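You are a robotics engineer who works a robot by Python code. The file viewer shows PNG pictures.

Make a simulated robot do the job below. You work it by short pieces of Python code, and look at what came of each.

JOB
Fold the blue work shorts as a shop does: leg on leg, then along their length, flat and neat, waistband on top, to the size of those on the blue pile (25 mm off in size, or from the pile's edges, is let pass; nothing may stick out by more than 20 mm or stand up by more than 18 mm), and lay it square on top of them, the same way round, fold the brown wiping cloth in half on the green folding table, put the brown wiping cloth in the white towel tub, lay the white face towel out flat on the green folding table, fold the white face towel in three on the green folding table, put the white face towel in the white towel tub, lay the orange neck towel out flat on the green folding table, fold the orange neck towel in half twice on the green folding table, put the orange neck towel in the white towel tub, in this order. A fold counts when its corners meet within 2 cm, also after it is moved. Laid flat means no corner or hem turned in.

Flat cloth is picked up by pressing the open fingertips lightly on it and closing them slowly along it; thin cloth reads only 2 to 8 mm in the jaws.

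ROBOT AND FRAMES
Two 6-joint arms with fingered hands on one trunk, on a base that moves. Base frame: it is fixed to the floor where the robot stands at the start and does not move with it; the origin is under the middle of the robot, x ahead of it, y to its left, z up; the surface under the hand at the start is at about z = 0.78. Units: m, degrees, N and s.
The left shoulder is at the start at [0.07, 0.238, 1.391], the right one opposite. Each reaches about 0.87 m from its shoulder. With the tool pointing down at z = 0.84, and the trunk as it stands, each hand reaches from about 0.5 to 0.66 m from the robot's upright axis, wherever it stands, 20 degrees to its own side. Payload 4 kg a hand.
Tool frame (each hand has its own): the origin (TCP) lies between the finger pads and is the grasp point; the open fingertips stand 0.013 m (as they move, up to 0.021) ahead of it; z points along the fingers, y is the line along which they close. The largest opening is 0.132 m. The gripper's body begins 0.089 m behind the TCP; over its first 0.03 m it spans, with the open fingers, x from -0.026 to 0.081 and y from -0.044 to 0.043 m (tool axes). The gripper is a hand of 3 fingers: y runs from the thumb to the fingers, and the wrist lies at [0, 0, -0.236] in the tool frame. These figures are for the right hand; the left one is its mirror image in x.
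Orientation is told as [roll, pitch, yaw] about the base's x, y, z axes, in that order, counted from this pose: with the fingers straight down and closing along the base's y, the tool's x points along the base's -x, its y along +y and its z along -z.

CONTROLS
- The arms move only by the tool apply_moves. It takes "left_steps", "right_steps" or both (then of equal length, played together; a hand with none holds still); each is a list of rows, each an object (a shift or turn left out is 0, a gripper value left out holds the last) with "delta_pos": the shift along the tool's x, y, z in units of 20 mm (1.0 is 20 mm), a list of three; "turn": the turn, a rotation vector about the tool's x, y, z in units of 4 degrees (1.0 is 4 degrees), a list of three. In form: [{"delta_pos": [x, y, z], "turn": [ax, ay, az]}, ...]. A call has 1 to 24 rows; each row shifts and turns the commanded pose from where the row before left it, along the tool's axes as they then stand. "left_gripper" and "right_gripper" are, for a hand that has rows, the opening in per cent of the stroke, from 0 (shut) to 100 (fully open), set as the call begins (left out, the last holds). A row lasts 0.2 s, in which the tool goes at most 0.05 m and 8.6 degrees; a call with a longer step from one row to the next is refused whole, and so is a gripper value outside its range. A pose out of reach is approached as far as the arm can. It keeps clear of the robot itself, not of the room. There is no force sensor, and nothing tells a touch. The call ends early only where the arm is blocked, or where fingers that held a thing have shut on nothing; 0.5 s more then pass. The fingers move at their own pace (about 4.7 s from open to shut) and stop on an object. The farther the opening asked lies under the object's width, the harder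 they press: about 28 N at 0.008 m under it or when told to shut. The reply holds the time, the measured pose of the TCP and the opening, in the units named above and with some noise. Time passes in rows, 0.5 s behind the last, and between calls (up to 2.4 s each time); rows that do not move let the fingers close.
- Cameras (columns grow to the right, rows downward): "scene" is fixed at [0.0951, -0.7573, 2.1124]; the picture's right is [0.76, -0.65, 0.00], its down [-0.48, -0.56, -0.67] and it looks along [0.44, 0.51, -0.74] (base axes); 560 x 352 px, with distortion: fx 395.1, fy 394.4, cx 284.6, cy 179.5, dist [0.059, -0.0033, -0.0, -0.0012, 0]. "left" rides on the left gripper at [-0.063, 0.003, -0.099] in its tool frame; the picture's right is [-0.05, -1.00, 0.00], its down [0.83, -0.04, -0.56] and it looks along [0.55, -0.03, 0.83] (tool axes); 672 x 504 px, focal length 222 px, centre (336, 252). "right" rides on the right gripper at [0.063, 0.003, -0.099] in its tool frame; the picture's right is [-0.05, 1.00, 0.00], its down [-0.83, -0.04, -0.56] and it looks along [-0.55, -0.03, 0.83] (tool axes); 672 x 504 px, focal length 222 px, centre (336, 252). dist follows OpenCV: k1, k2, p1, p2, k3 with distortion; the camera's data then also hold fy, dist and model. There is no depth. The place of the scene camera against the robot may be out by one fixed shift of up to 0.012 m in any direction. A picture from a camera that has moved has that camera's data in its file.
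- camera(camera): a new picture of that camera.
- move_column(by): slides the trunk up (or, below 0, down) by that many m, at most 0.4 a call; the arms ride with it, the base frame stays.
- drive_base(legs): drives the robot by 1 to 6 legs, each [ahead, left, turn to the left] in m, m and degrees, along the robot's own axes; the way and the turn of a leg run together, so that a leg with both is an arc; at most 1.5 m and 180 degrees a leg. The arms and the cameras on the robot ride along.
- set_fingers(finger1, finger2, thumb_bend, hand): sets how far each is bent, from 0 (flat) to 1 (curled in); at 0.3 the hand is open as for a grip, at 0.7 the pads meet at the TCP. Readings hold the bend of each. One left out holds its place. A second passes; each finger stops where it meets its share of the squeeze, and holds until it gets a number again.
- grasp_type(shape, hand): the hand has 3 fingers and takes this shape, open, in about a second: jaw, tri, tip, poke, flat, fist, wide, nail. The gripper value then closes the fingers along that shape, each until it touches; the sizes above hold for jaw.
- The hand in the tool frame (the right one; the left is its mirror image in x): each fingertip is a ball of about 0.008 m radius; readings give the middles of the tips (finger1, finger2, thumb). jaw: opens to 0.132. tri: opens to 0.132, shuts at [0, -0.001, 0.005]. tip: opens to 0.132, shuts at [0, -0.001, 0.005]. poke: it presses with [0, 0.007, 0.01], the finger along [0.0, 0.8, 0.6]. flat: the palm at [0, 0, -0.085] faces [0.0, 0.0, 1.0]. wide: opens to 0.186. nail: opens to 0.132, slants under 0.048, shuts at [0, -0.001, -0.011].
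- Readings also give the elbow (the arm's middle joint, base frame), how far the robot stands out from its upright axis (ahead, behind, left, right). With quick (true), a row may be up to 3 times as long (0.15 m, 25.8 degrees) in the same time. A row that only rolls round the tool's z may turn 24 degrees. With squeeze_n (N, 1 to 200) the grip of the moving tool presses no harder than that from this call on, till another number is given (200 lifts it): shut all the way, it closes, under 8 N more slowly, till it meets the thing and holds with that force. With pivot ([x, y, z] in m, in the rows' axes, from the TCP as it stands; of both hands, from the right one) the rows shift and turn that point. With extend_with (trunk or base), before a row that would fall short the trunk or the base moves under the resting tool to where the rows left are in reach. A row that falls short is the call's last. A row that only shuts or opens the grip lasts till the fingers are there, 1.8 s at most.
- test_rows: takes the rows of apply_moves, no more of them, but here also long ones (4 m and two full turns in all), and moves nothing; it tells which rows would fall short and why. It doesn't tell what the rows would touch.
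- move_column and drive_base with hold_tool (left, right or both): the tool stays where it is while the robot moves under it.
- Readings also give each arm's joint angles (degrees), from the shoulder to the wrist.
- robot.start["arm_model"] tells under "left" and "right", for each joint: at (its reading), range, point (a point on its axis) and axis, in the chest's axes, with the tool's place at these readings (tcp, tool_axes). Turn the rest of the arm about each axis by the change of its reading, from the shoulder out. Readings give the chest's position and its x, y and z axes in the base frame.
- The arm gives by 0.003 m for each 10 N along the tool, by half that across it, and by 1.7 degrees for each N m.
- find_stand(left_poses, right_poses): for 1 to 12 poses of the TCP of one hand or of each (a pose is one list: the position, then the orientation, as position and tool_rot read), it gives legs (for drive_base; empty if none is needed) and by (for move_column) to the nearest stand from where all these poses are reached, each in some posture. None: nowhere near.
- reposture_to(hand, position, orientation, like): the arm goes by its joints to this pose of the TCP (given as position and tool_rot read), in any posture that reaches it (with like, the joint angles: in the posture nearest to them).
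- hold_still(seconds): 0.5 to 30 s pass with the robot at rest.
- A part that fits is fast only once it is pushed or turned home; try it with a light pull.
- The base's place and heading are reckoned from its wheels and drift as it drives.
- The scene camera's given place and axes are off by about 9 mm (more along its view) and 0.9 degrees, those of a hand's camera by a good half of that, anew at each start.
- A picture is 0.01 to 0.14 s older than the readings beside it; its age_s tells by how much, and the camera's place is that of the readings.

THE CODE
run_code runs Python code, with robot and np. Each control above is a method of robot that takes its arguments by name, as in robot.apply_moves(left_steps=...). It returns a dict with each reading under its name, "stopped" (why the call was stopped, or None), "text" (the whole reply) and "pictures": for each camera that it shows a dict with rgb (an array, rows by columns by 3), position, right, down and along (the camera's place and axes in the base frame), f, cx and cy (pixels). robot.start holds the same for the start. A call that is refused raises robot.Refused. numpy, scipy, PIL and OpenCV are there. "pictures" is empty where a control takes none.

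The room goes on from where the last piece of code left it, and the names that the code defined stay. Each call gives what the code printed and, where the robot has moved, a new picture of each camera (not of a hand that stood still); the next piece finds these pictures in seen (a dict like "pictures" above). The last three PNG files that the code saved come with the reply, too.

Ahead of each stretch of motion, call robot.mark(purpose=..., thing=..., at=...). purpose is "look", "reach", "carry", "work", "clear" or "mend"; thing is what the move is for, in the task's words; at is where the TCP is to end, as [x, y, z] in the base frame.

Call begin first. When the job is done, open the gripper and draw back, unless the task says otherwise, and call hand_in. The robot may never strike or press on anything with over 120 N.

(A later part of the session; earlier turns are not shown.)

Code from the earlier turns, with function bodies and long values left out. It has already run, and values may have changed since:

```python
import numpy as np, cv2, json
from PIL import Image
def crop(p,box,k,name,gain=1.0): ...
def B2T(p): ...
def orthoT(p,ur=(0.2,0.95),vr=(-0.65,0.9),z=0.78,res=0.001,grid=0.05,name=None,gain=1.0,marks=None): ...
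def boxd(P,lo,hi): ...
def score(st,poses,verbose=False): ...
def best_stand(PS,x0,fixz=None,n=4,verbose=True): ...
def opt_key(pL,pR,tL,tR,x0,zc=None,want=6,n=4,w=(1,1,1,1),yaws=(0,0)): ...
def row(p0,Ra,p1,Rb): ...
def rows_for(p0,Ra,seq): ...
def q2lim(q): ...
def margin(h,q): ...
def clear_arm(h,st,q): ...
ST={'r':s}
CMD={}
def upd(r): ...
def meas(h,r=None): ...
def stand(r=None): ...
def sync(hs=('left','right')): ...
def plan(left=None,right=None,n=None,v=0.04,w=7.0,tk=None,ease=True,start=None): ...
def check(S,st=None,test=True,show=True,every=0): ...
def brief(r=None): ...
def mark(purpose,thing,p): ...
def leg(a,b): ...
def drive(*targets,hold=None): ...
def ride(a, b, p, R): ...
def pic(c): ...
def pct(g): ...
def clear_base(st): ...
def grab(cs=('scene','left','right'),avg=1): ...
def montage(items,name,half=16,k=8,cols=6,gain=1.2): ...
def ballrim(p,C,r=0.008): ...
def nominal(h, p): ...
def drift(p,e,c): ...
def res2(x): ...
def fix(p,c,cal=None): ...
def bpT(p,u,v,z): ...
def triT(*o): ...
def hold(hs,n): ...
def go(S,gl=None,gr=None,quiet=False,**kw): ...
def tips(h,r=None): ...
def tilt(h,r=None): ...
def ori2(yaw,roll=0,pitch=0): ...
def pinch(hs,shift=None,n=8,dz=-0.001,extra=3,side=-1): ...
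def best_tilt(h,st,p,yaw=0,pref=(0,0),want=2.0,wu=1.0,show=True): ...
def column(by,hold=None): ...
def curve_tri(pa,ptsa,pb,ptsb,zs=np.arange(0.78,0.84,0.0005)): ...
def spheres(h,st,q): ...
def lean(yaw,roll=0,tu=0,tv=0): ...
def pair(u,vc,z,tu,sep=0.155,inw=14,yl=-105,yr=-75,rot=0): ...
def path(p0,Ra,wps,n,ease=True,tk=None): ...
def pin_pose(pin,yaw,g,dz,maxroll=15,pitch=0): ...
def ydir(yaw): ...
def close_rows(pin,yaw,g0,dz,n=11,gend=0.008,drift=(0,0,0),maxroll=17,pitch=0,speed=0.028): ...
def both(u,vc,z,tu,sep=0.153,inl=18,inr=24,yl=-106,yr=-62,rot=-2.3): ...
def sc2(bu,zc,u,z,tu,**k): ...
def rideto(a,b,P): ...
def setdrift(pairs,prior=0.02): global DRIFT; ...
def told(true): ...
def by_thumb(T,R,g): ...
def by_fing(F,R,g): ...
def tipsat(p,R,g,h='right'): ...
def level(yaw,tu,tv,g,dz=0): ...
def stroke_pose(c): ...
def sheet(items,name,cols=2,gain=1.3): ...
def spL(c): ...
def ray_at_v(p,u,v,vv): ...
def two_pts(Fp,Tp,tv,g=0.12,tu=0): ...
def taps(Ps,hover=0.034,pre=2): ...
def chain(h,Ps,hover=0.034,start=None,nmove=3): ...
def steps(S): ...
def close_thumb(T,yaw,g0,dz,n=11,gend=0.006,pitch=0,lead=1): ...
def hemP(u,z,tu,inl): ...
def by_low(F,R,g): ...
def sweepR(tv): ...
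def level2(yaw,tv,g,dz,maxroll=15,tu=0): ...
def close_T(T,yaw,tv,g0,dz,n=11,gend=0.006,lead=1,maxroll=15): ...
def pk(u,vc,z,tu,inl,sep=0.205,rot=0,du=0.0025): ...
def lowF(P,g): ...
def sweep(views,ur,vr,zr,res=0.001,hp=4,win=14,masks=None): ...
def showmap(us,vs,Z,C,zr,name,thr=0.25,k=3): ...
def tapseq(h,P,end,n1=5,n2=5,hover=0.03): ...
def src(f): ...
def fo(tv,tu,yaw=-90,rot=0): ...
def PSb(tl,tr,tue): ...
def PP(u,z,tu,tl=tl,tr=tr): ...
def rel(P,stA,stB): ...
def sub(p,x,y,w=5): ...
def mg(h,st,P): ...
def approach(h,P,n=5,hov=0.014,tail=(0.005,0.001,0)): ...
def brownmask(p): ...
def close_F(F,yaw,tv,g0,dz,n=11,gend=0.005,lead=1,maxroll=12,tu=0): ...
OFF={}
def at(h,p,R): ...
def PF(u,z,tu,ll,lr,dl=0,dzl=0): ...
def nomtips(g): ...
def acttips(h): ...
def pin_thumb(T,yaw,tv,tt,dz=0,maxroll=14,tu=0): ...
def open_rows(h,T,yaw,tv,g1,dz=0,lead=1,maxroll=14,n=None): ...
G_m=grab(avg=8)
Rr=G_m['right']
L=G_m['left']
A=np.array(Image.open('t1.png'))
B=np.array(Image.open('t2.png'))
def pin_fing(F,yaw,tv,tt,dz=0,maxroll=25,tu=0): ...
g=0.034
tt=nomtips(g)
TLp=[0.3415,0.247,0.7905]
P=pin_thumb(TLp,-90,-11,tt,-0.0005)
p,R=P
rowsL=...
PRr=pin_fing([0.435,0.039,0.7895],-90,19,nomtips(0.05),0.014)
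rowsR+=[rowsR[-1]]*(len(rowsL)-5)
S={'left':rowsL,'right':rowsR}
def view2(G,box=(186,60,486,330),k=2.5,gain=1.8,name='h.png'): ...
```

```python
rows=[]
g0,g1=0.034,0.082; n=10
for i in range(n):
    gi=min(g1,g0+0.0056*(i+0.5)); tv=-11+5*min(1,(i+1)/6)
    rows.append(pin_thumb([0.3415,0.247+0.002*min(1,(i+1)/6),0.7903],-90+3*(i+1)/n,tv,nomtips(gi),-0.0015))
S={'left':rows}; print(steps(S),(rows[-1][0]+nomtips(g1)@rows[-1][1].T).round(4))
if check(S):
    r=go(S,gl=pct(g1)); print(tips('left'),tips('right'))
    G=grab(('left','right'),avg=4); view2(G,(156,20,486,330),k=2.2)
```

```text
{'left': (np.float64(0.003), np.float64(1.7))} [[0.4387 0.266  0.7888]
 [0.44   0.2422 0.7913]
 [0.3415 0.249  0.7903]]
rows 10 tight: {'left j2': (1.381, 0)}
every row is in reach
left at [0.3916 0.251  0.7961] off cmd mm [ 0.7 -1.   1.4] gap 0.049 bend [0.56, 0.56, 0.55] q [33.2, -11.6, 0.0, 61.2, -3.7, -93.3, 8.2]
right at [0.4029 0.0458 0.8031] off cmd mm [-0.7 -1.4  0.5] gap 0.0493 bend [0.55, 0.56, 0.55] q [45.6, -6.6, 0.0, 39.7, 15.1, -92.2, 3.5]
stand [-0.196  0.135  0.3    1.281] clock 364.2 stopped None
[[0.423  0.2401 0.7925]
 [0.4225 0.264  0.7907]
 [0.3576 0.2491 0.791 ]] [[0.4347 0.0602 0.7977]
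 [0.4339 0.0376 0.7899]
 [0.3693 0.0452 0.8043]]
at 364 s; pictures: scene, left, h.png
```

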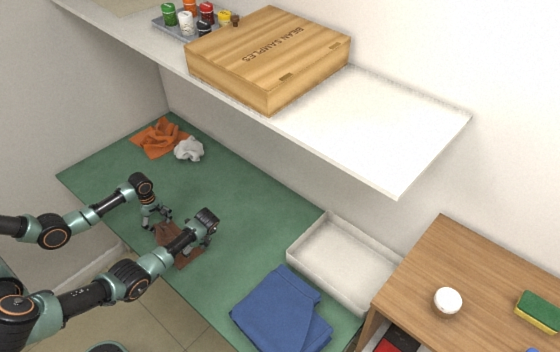

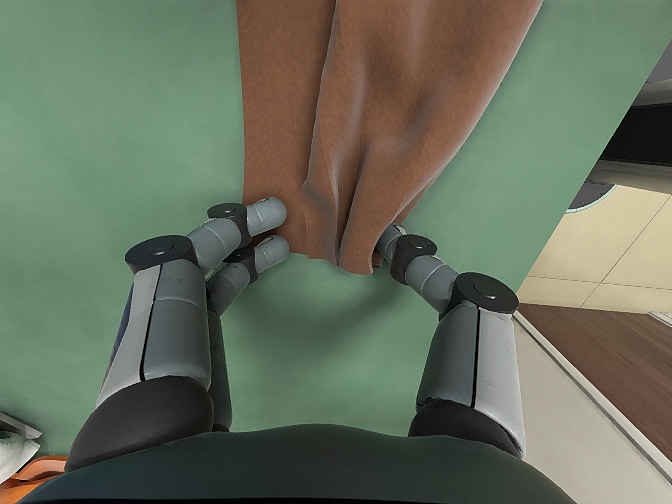

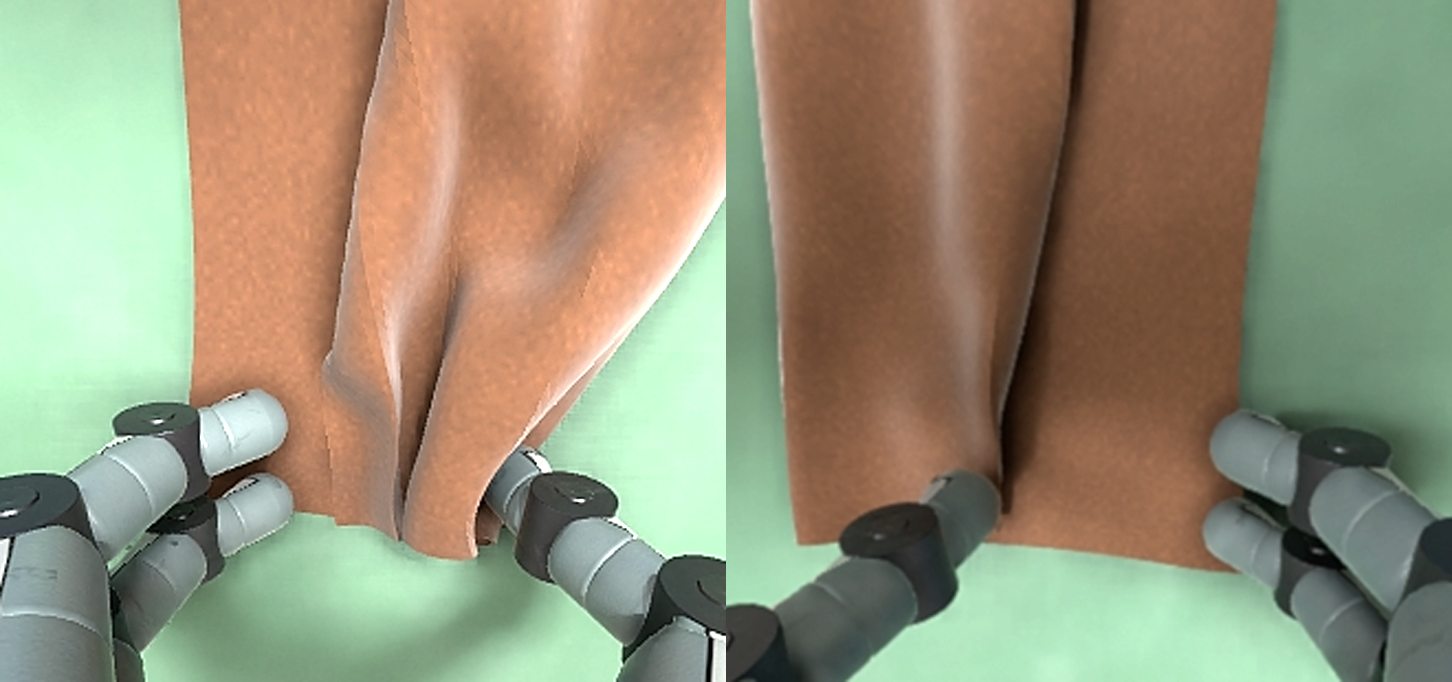

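```python
G_n=grab(('left','right'),avg=6); Rr=G_n['right'];L=G_n['left']
orthoT(Rr,(0.29,0.47),(0.0,0.29),0.785,0.0003,0.02,'t1.png',1.9)
orthoT(L,(0.29,0.47),(0.0,0.29),0.785,0.0003,0.02,'t2.png',1.6)
A=np.array(Image.open('t1.png'));B=np.array(Image.open('t2.png')); Image.fromarray(np.vstack([A,B])).save('c3.png')
import os; os.remove('t1.png'); os.remove('t2.png')
brief()
for tv in (22,28,34):
    c=close_T([0.326,0.056,0.7898],-90,tv,0.048,-0.0025,n=10,maxroll=10); print(tv,[mg('right',stand(),P)[0] for P in (c[0],c[-1])],tipsat(*c[-1],0.006).round(4).tolist())
```

```text
left at [0.3916 0.251  0.7961] off cmd mm [ 0.7 -1.   1.4] gap 0.049 bend [0.56, 0.56, 0.55] q [33.2, -11.6, 0.0, 61.2, -3.7, -93.3, 8.2]
right at [0.4029 0.0458 0.8031] off cmd mm [-0.7 -1.4  0.5] gap 0.0493 bend [0.55, 0.56, 0.55] q [45.6, -6.6, 0.0, 39.7, 15.1, -92.2, 3.5]
stand [-0.196  0.135  0.3    1.281] clock 364.2 stopped None
22 [[0.0, 64.0, 25.0], [-1.0, 58.0, 26.0]] [[0.3478, 0.0661, 0.7969], [0.3478, 0.0438, 0.7879], [0.326, 0.056, 0.7898]]
28 [[3.0, 64.0, 28.0], [3.0, 59.0, 27.0]] [[0.3478, 0.0653, 0.7979], [0.3478, 0.0441, 0.7867], [0.326, 0.056, 0.7898]]
34 [[7.0, 65.0, 30.0], [6.0, 60.0, 29.0]] [[0.3478, 0.0644, 0.7989], [0.3478, 0.0445, 0.7854], [0.326, 0.056, 0.7898]]
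at 364 s; pictures: c3.png
```

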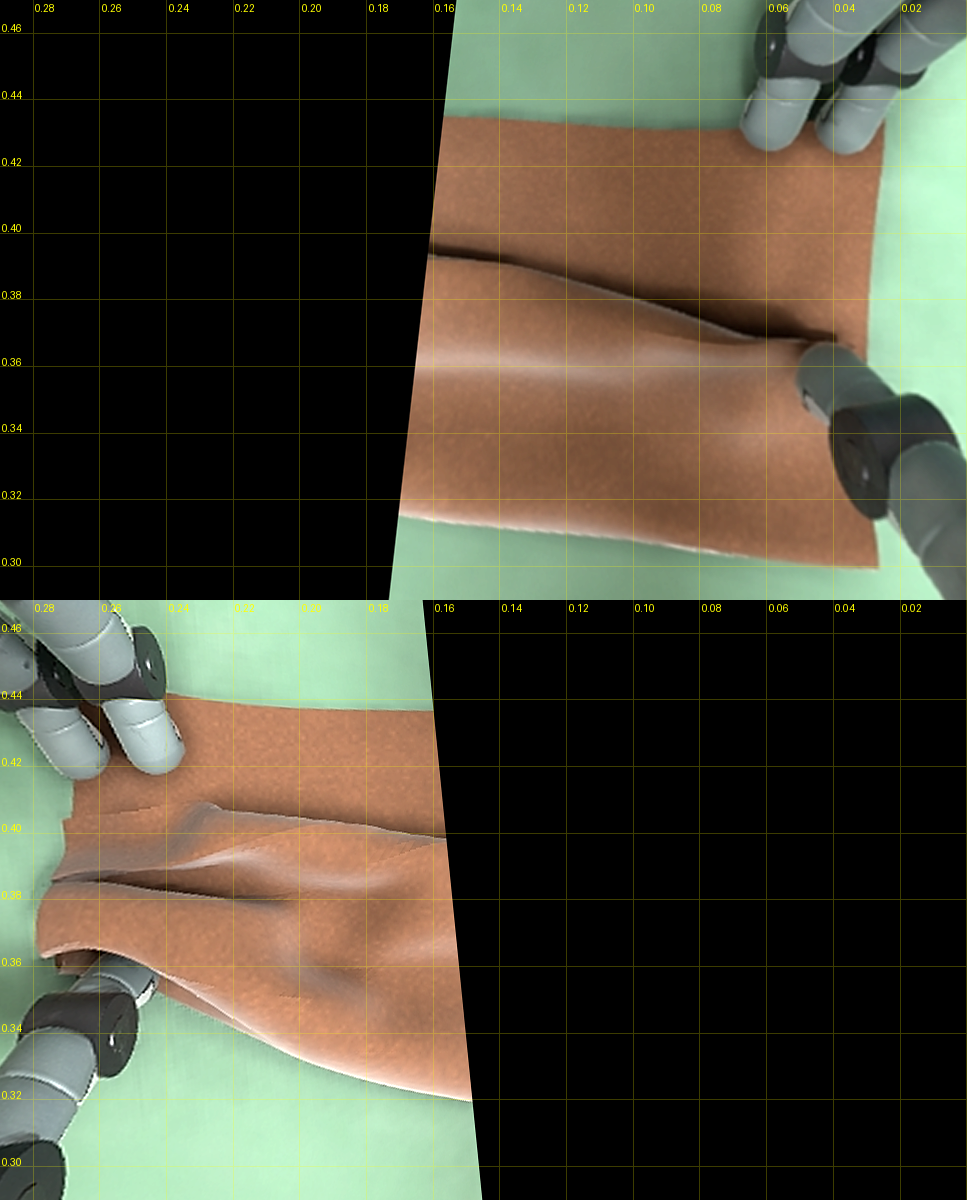

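```python
gR=0.042
cR=close_T([0.328,0.056,0.7898],-90,13,gR,-0.0025,n=9,maxroll=14)
st2=stand()+[-0.05,0,0,0]
print([mg('right',st2,P)[0] for P in (cR[0],cR[-1])],tipsat(*cR[0],gR).round(4).tolist(),tipsat(*cR[-1],0.006).round(4).tolist())
cL=close_T([0.3565,0.249,0.7902],-88,-6,0.049,-0.0028,n=10,maxroll=14)
print([mg('left',st2,P)[0] for P in (cL[0],cL[-1])],tipsat(*cL[0],0.046).round(4).tolist(),tipsat(*cL[-1],0.006).round(4).tolist())
pre=(cR[0][0]+[0.05,0,0.03],cR[0][1])
S=plan(right=[(CMD['right'][0]+[0,0,0.012],CMD['right'][1]),pre],v=0.02,w=6)
p,R=cL[0]; S['left']=path(*CMD['left'],[(p+[0,0,0.003],R)],len(S['right']),True,None)
print(steps(S))
if check(S):
    mark('mend','brown wiping cloth',cR[0][0])
    go(S,gl=pct(0.049),gr=pct(gR))
    st=stand(); r=drive([st[0]-0.05,st[1],st[2]],hold='left')
    G=grab(('left','right'),avg=3); view2(G,(156,20,486,330),k=2.2)
    print(tips('left'),tips('right'))
```

```text
[[1.0, 49.0, 28.0], [-4.0, 62.0, 32.0]] [[0.3843, 0.0665, 0.7979], [0.3843, 0.0431, 0.7925], [0.3266, 0.056, 0.7896]] [[0.3496, 0.0667, 0.7967], [0.3496, 0.0433, 0.7913], [0.328, 0.056, 0.7898]]
[[6.0, 32.0, 32.0], [-0.0, 54.0, 33.0]] [[0.418, 0.2635, 0.793], [0.4188, 0.2397, 0.7955], [0.3566, 0.249, 0.7902]] [[0.3777, 0.2621, 0.793], [0.3785, 0.2383, 0.7955], [0.3565, 0.249, 0.7902]]
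{'right': (np.float64(0.01), np.float64(5.3)), 'left': (np.float64(0.002), np.float64(1.2))}
rows 5 tight: {'left j2': (0.418, 4), 'right j2': (0.818, 4)}
every row is in reach
left at [0.3877 0.2511 0.7994] off cmd mm [ 0.1  0.4 -0.3] gap 0.0474 bend [0.55, 0.55, 0.56] q [28.7, -12.7, 0.0, 68.8, -5.6, -92.5, 6.9]
right at [0.4055 0.0535 0.8258] off cmd mm [ 0.  -0.8 -1. ] gap 0.0419 bend [0.57, 0.58, 0.57] q [30.7, -12.5, 0.0, 69.6, 1.2, -92.5, 7.0]
stand [-0.195  0.136  0.3    1.281] clock 365.6 stopped None
legs [[-0.05, 0.0, 0.0]] took 1.8
left at [0.3897 0.2513 0.7986] off cmd mm [0. 0. 0.] gap 0.0486 bend [0.55, 0.55, 0.55] q [40.9, -10.7, 0.0, 49.1, -2.7, -84.8, 8.6]
right at [0.3574 0.0536 0.8251] off cmd mm [0. 0. 0.] gap 0.0419 bend [0.57, 0.58, 0.57] q [30.7, -12.5, 0.0, 69.4, 1.2, -92.5, 7.0]
stand [-0.243  0.135  0.5    1.281] clock 367.4 stopped None
[[0.4246 0.2407 0.7967]
 [0.4223 0.2645 0.7935]
 [0.3574 0.2497 0.793 ]] [[0.3865 0.0659 0.8262]
 [0.3865 0.042  0.8214]
 [0.3276 0.0558 0.8187]]
at 367 s; pictures: scene, right, left, h.png
```

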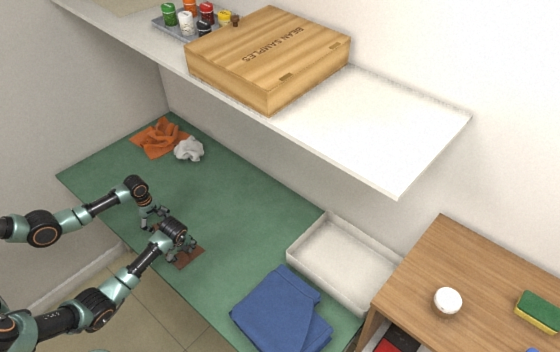

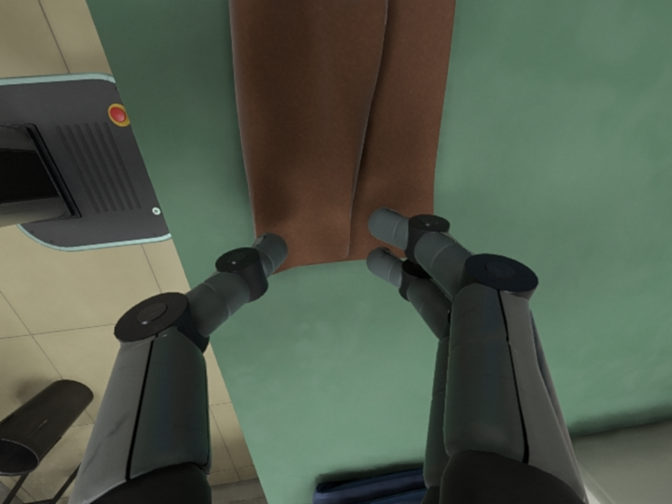

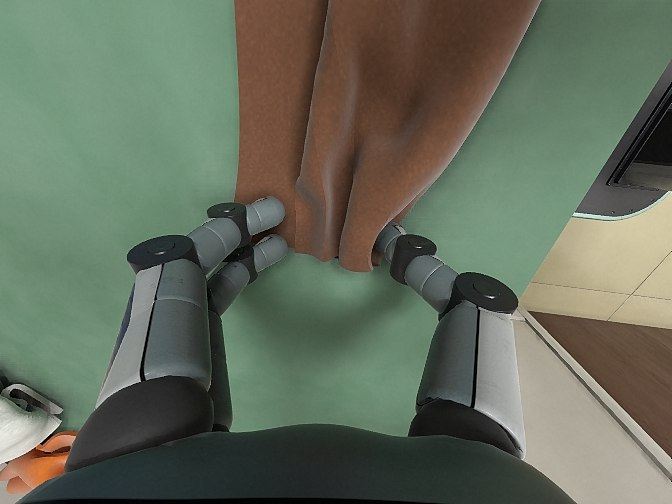

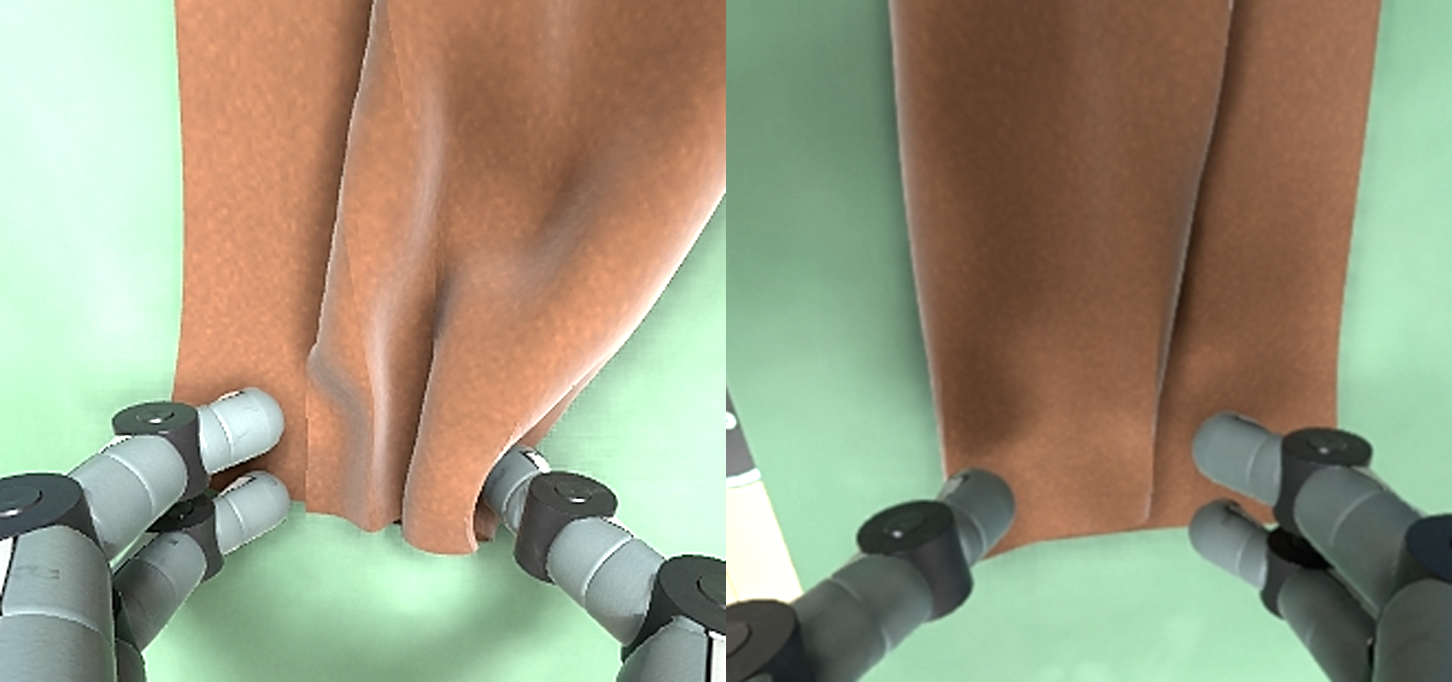

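```python
def ortho2(G,ur,vr,z=0.785,res=0.0003,grid=0.02,name='c3.png',gains=(1.9,1.6),horiz=False):
    ims=[]
    for h,gn in zip(('right','left'),gains):
        orthoT(G[h],ur,vr,z,res,grid,'t.png',gn); ims.append(np.array(Image.open('t.png'))); os.remove('t.png')
    Image.fromarray(np.hstack(ims[::-1]) if horiz else np.vstack(ims)).save(name)
G_o=grab(('left','right'),avg=6)
ortho2(G_o,(0.28,0.47),(0.0,0.29))
crop(G_o['right'],(240,180,400,290),7,'c1.png',2.0)
```

```text
at 367 s; pictures: c3.png, c1.png
```

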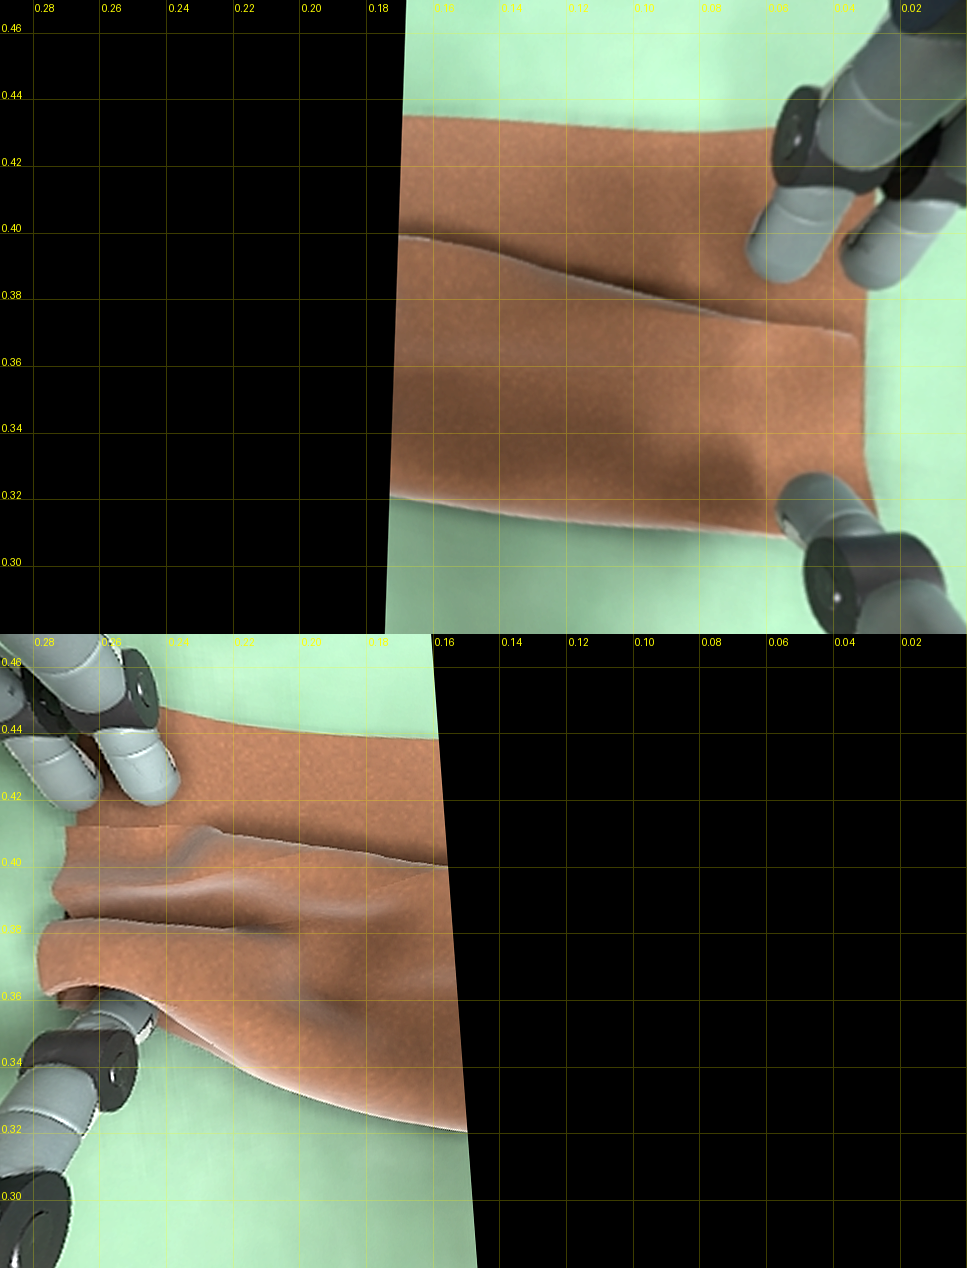

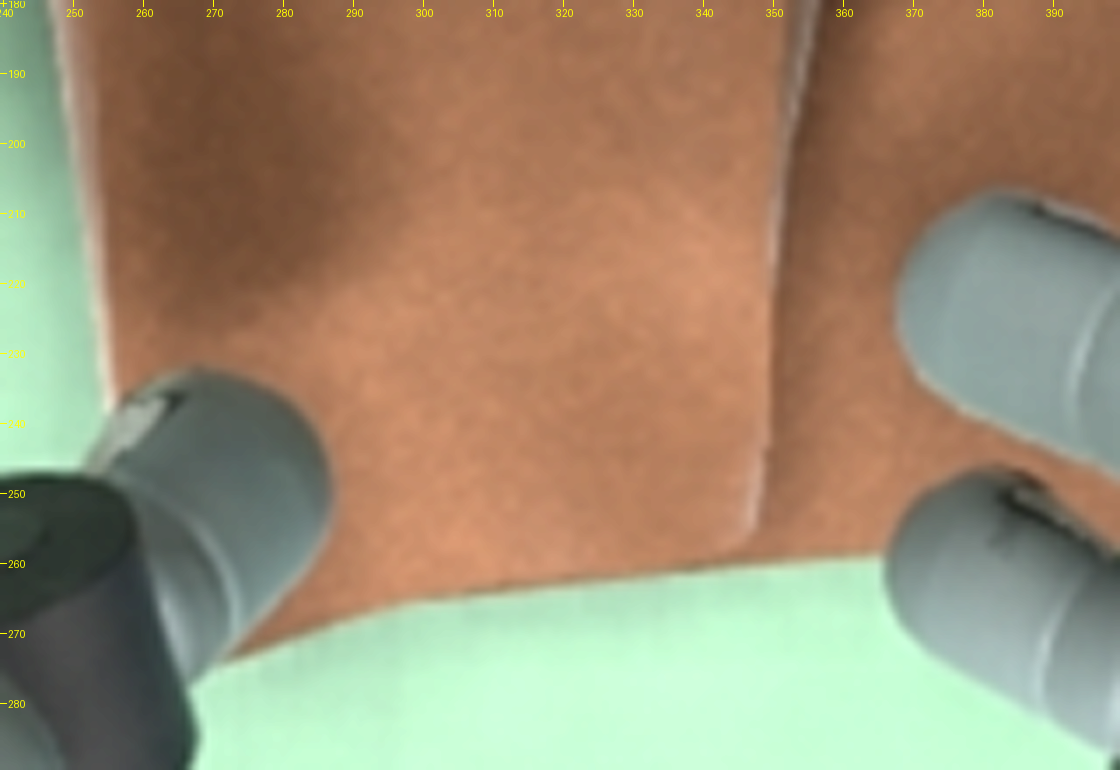

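```python
def close_skim(T,zf,yaw,tv,g0,n,maxroll=12,lead=1,gend=0.005):
    out=[]
    for i in range(n):
        g=max(gend,g0-0.0056*max(0,i+1-lead+0.5)); tt=nomtips(g)
        p,R=pin_thumb(T,yaw,tv,tt,zf-T[2],maxroll); w=p+tt@R.T
        out.append((p+[0,0,max(0,zf-w[:2,2].min())],R))
    return out
cR=close_skim([0.320,0.057,0.7897],0.7918,-90,20,0.049,11,maxroll=11)
cL=close_skim([0.3565,0.249,0.7905],0.7926,-88,-7,0.049,11,maxroll=11)
print([mg('right',stand(),P)[0] for P in (cR[0],cR[5],cR[-1])],[mg('left',stand(),P)[0] for P in (cL[0],cL[-1])])
S={'right':approach('right',cR[0],n=4,hov=0.01,tail=(0.003,0))}; S['left']=path(*CMD['left'],[cL[0]],6,True,None)
if check(S):
    go(S,gr=pct(0.049)); print(tips('left'),tips('right'))
    S={'left':cL,'right':cR}
    go(S,gl=0,gr=0); print(tips('left'),tips('right'))
    G=grab(('left','right'),avg=3); view2(G,(156,20,486,330),k=2.2)
```

```text
[[4.0, 52.0, 28.0], [0.0, 61.0, 29.0], [-0.0, 63.0, 29.0]] [[6.0, 33.0, 31.0], [1.0, 52.0, 31.0]]
rows 6 tight: {'left j2': (5.694, 0), 'right j2': (1.408, 0)}
every row is in reach
left at [0.387  0.2512 0.7979] off cmd mm [-0.7  0.4  1.1] gap 0.0486 bend [0.55, 0.55, 0.55] q [40.5, -10.4, 0.0, 49.4, -1.8, -84.9, 8.4]
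right at [0.3503 0.0545 0.7991] off cmd mm [-0.6  0.2  2. ] gap 0.0493 bend [0.55, 0.56, 0.55] q [28.2, -8.9, 0.0, 67.8, 11.6, -87.5, 5.5]
stand [-0.244  0.135  0.5    1.281] clock 369.0 stopped None
[[0.4219 0.2406 0.7961]
 [0.4195 0.2644 0.7926]
 [0.3547 0.2496 0.7924]] [[0.3815 0.0661 0.8017]
 [0.3826 0.0443 0.7944]
 [0.3168 0.0577 0.7909]]
left at [0.3669 0.2502 0.7991] off cmd mm [0.4 0.1 2. ] gap 0.0 bend [0.71, 0.71, 0.68] q [29.2, -12.3, 0.0, 67.2, -5.2, -85.1, 7.1]
right at [0.3292 0.0546 0.7995] off cmd mm [-0.8 -0.3  0.8] gap 0.0 bend [0.75, 0.7, 0.71] q [20.5, -10.3, 0.0, 78.8, 9.4, -86.9, 5.2]
stand [-0.244  0.135  0.5    1.281] clock 373.9 stopped None
[[0.3725 0.2384 0.7965]
 [0.3733 0.262  0.7931]
 [0.3563 0.2481 0.7931]] [[0.3253 0.0677 0.7996]
 [0.3385 0.0447 0.7909]
 [0.3269 0.0564 0.7979]]
at 374 s; pictures: scene, right, left, h.png
```

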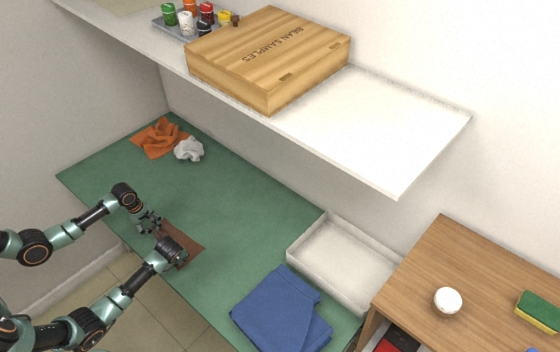

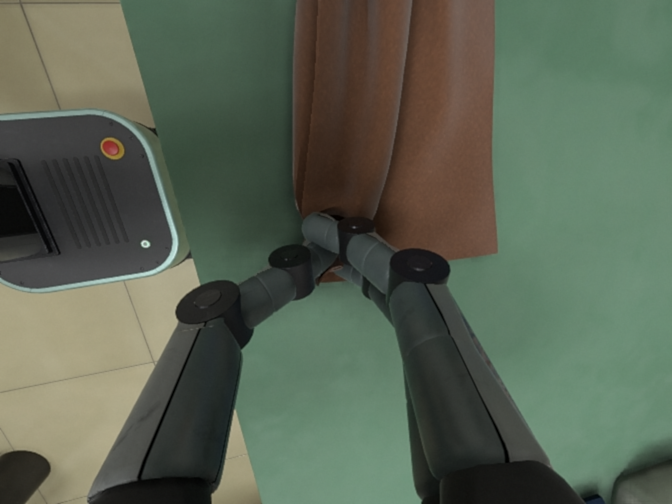

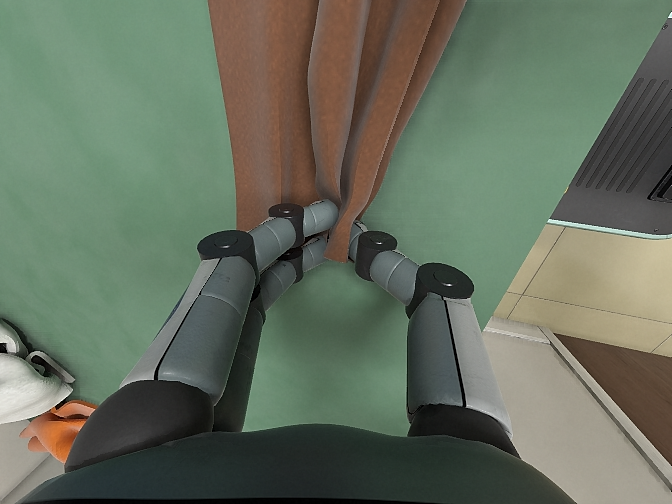

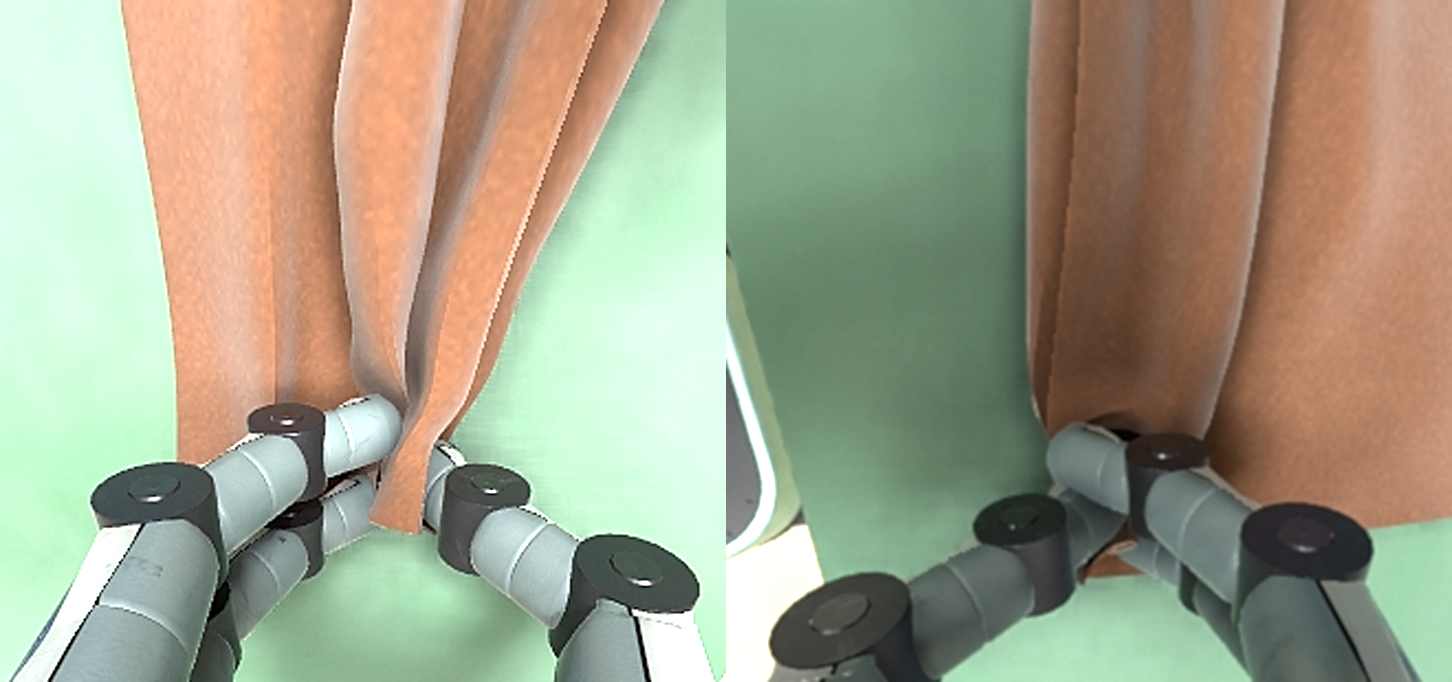

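```python
for h in ('left','right'):
    t=np.array(ST['r'][h+'_fingertips']); w=tips(h)
    f=t[:2].mean(0) if h=='left' else t[w[:2,2].argmin()]
    OFF[h]=(f+t[2])/2
upL=at('left',[0.385,0.247,0.835],fo(-10,8)); upR=at('right',[0.365,0.052,0.855],fo(22,10))
S={h:[(CMD[h][0]+[0,0,d],CMD[h][1]) for d in (0.003,0.007)] for h in ('left','right')}
S['left']+=path(*S['left'][-1],[upL],6,0.5,None); S['right']+=path(*S['right'][-1],[upR],6,0.5,None)
print(steps(S))
if check(S):
    r=go(S)
    G=grab(avg=2); sheet([G['left']['rgb'],G['right']['rgb']],'h.png',gain=1.6)
```

```text
{'left': (np.float64(0.009), np.float64(1.1)), 'right': (np.float64(0.013), np.float64(0.9))}
rows 8 tight: {'left j2': (0.804, 1), 'right j2': (-0.315, 1)}
every row is in reach
left at [0.3871 0.2479 0.8407] off cmd mm [-0.5 -0.2  0.7] gap 0.0 bend [0.72, 0.71, 0.68] q [36.6, -10.5, 0.0, 63.4, 0.7, -91.3, 4.5]
right at [0.3611 0.0552 0.8601] off cmd mm [-0.2 -0.4 -0.1] gap 0.0 bend [0.75, 0.7, 0.71] q [29.5, -8.7, 0.0, 76.2, 13.8, -94.5, 4.8]
stand [-0.243  0.135  0.5    1.281] clock 376.0 stopped None
at 376 s; pictures: scene, right, left, h.png
```

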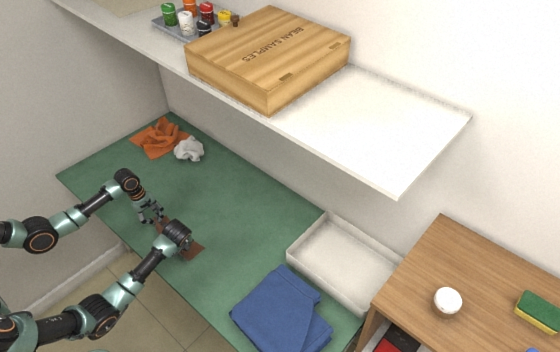

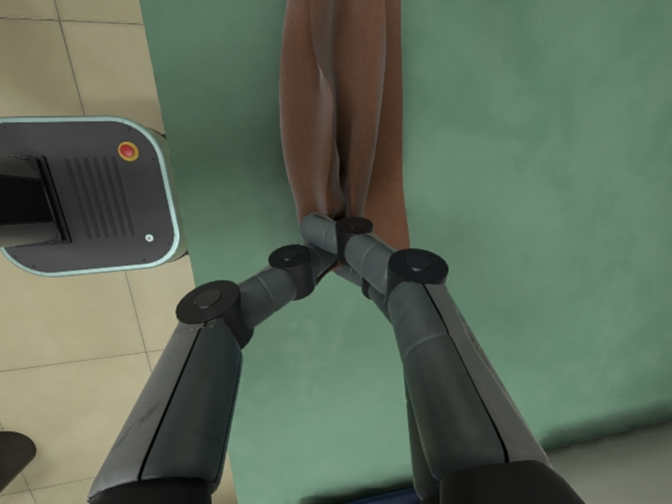

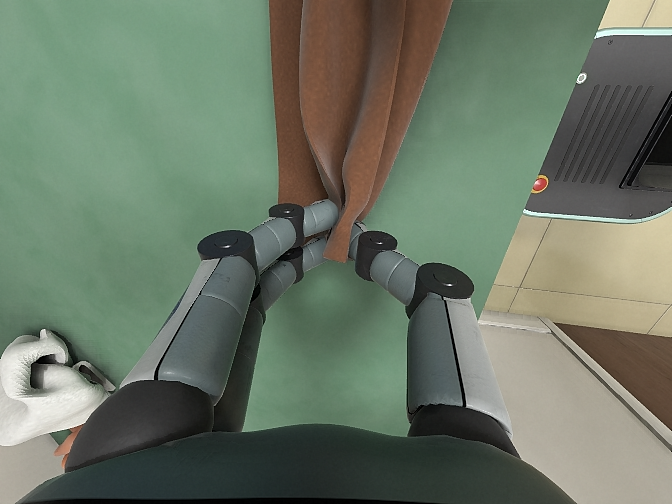

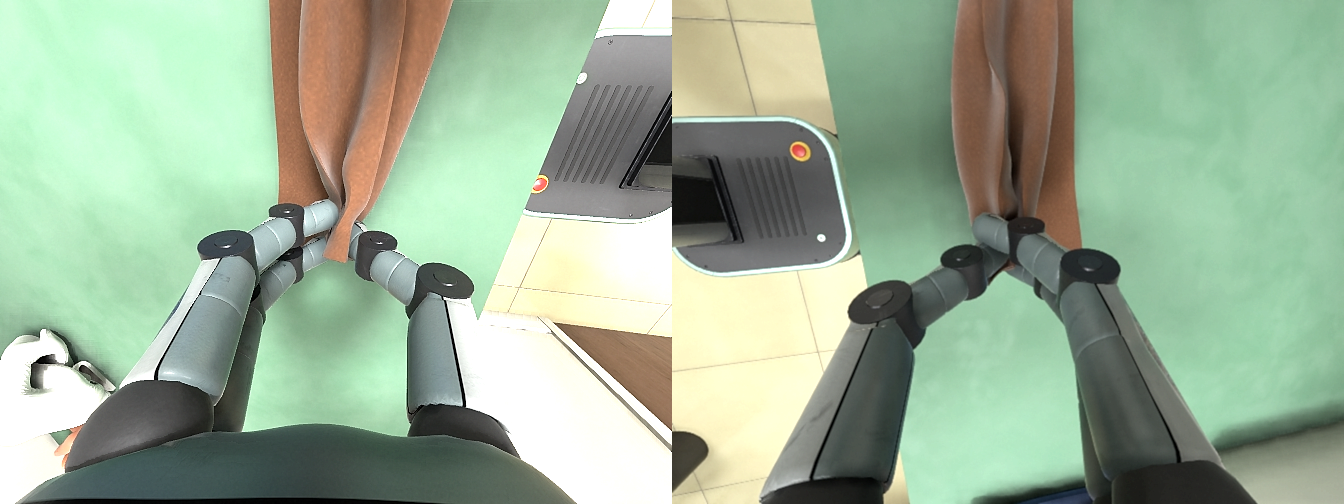

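```python
upL=at('left',[0.385,0.245,0.913],fo(-14,14)); upR=at('right',[0.385,0.052,0.967],fo(20,16))
S=plan(left=[upL],right=[upR],v=0.025)
print(steps(S))
if check(S):
    mark('mend','brown wiping cloth',[0.23,0.052,0.967])
    go(S)
    st=stand(); r=drive([st[0]-0.16,st[1],st[2]])
    G=grab(avg=3); G_p=G; sheet([G['left']['rgb'],G['right']['rgb']],'h.png',gain=1.6)
    crop(G['scene'],(110,180,230,300),8,'c2.png',1.5)
```

```text
{'left': (np.float64(0.017), np.float64(1.6)), 'right': (np.float64(0.025), np.float64(1.4))}
rows 6 tight: {'left j2': (4.29, 4), 'right j2': (3.173, 5), 'right j5': (10.778, 5)}
every row is in reach
left at [0.3861 0.2467 0.9184] off cmd mm [-1.   0.3  0.3] gap 0.0 bend [0.71, 0.71, 0.68] q [34.8, -10.3, 0.0, 79.5, 4.8, -99.7, 4.1]
right at [0.3794 0.0561 0.9716] off cmd mm [-1.5  0.2 -0.1] gap 0.0 bend [0.75, 0.7, 0.71] q [35.5, -11.5, 0.0, 86.9, 9.3, -105.2, 6.6]
stand [-0.244  0.135  0.5    1.281] clock 377.7 stopped None
legs [[-0.16, 0.001, 0.0]] took 2.1
left at [0.226  0.2463 0.9186] off cmd mm [0. 0. 0.] gap 0.0 bend [0.71, 0.71, 0.68] q [34.7, -10.5, 0.0, 79.7, 4.2, -99.6, 4.0]
right at [0.2197 0.0557 0.9715] off cmd mm [0. 0. 0.] gap 0.0 bend [0.75, 0.7, 0.71] q [35.6, -11.4, 0.0, 86.6, 9.4, -105.2, 6.6]
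stand [-0.404  0.134  0.5    1.281] clock 379.8 stopped None
at 380 s; pictures: scene, right, left, h.png, c2.png
```

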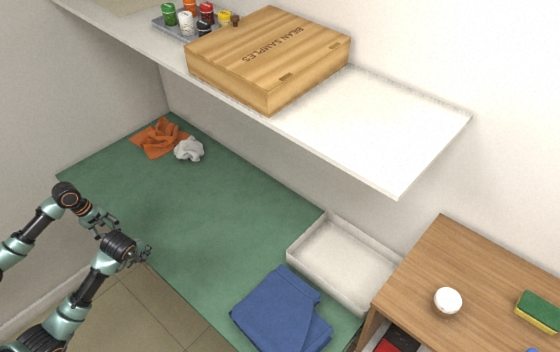

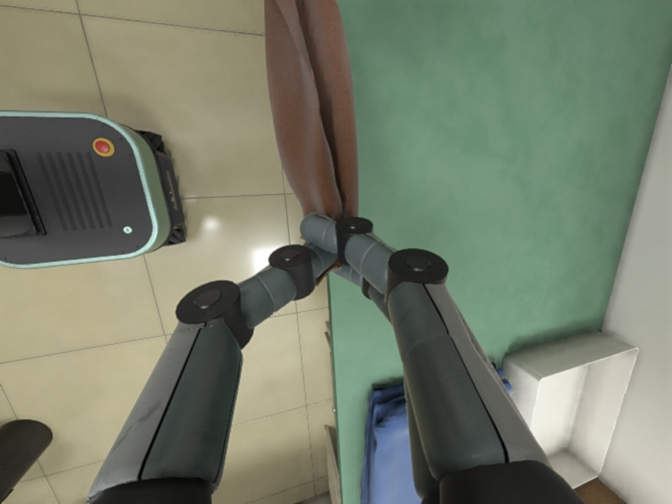

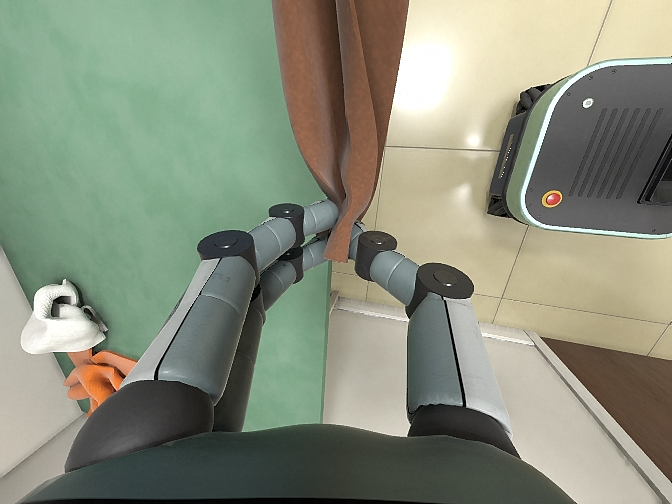

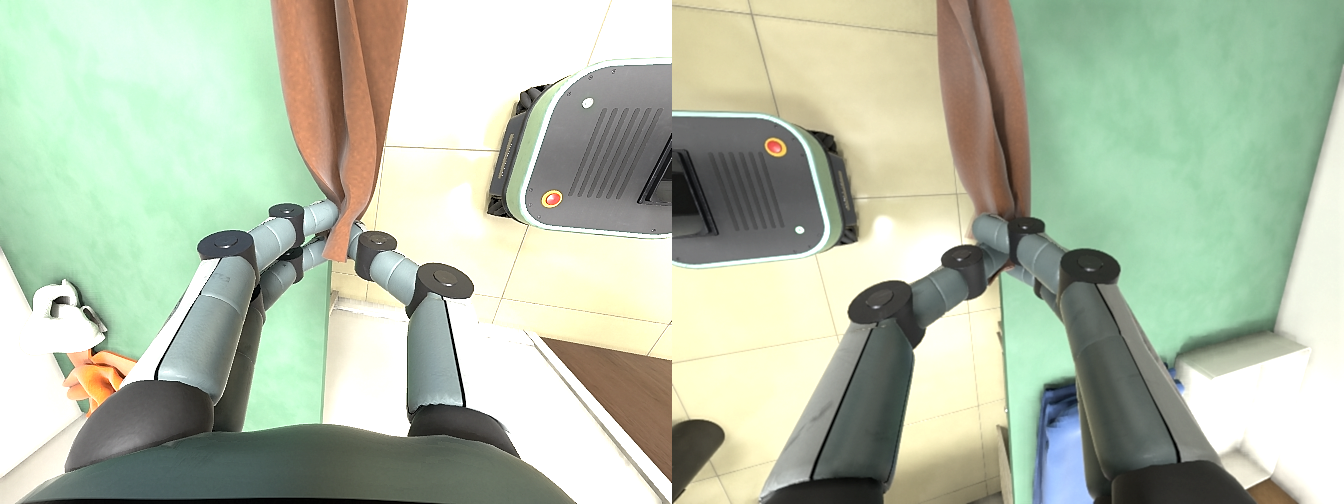

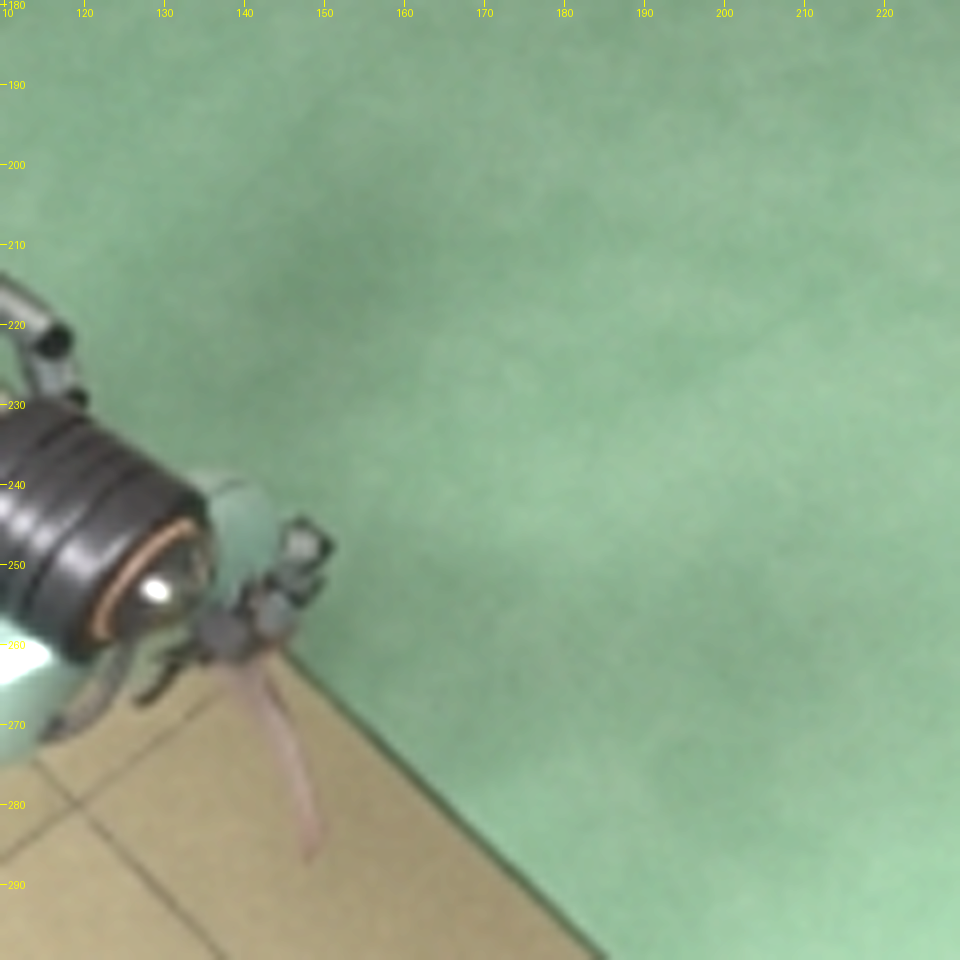

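```python
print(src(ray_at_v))
L=G_p['left'];Rr=G_p['right']
print('edge',bpT(L,328,340,0.781).round(4),bpT(L,325,400,0.781).round(4),bpT(Rr,332,340,0.781).round(4),bpT(Rr,337,440,0.781).round(4))
for z in (0.78,0.80,0.82): print(z,bpT(G_p['scene'],148,287,z).round(3))
print('scene edge',bpT(G_p['scene'],165,279,0.781).round(4),bpT(G_p['scene'],185,299.5,0.781).round(4))
def PL2(ur,zr,tur,ul,zl,tul,lr=18,ll=12): return {'left':at('left',[ul,0.245,zl],fo(-ll,tul)),'right':at('right',[ur,0.051,zr],fo(lr,tur))}
W=[PL2(0.225,0.915,14,0.225,0.86,12),PL2(0.27,0.895,20,0.26,0.852,18),PL2(0.325,0.845,30,0.295,0.825,25,14,10),PL2(0.36,0.808,38,0.31,0.806,30,10,8)]
S=plan(left=[w['left'] for w in W],right=[w['right'] for w in W],v=0.02,ease=0.5)
print(steps(S)); check(S,every=4)
```

```text
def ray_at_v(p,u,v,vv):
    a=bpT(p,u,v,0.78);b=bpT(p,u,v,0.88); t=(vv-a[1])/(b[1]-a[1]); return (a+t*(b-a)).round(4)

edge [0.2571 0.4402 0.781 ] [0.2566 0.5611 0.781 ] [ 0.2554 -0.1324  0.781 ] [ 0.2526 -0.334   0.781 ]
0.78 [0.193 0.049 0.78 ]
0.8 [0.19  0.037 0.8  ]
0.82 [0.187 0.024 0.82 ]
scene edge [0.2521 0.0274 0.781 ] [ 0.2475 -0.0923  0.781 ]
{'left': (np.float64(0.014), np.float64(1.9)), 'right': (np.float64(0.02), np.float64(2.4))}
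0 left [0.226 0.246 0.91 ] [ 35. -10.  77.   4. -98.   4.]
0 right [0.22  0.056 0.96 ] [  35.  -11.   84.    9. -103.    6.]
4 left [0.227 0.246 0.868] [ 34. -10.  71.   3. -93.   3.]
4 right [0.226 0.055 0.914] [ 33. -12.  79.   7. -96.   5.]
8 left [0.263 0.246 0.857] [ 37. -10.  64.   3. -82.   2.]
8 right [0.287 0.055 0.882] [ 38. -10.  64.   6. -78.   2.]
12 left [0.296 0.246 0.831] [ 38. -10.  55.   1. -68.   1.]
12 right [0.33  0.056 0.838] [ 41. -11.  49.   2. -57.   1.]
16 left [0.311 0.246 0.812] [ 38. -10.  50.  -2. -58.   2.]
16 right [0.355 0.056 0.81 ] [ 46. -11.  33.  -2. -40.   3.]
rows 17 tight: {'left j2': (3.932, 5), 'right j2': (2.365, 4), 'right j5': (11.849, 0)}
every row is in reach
at 381 s; pictures: scene
```

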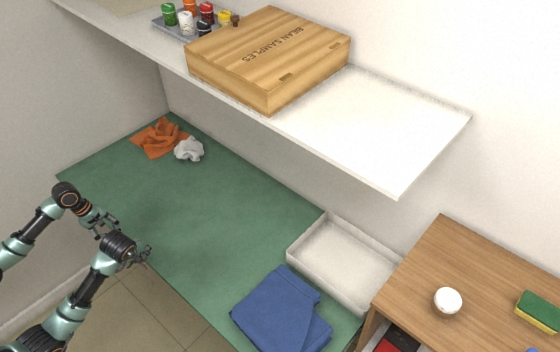

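```python
r=go(S)
G=grab(avg=3); G_q=G; sheet([G['left']['rgb'],G['right']['rgb']],'h.png',gain=1.6)
ortho2(G,(0.18,0.42),(-0.02,0.31),0.781,0.0004,0.02)
crop(G['scene'],(110,180,230,300),8,'c2.png',1.5)
```

```text
left at [0.3113 0.2459 0.8113] off cmd mm [ 0.7 -0.  -0.3] gap 0.0 bend [0.71, 0.71, 0.68] q [37.1, -10.6, 0.0, 52.1, -2.5, -59.2, 2.1]
right at [0.3551 0.0563 0.8104] off cmd mm [0.2 0.6 0.2] gap 0.0 bend [0.75, 0.7, 0.71] q [43.6, -11.0, 0.0, 37.0, -2.0, -42.2, 2.6]
stand [-0.403  0.134  0.5    1.281] clock 385.3 stopped None
at 385 s; pictures: scene, right, left, h.png, c3.png, c2.png
```

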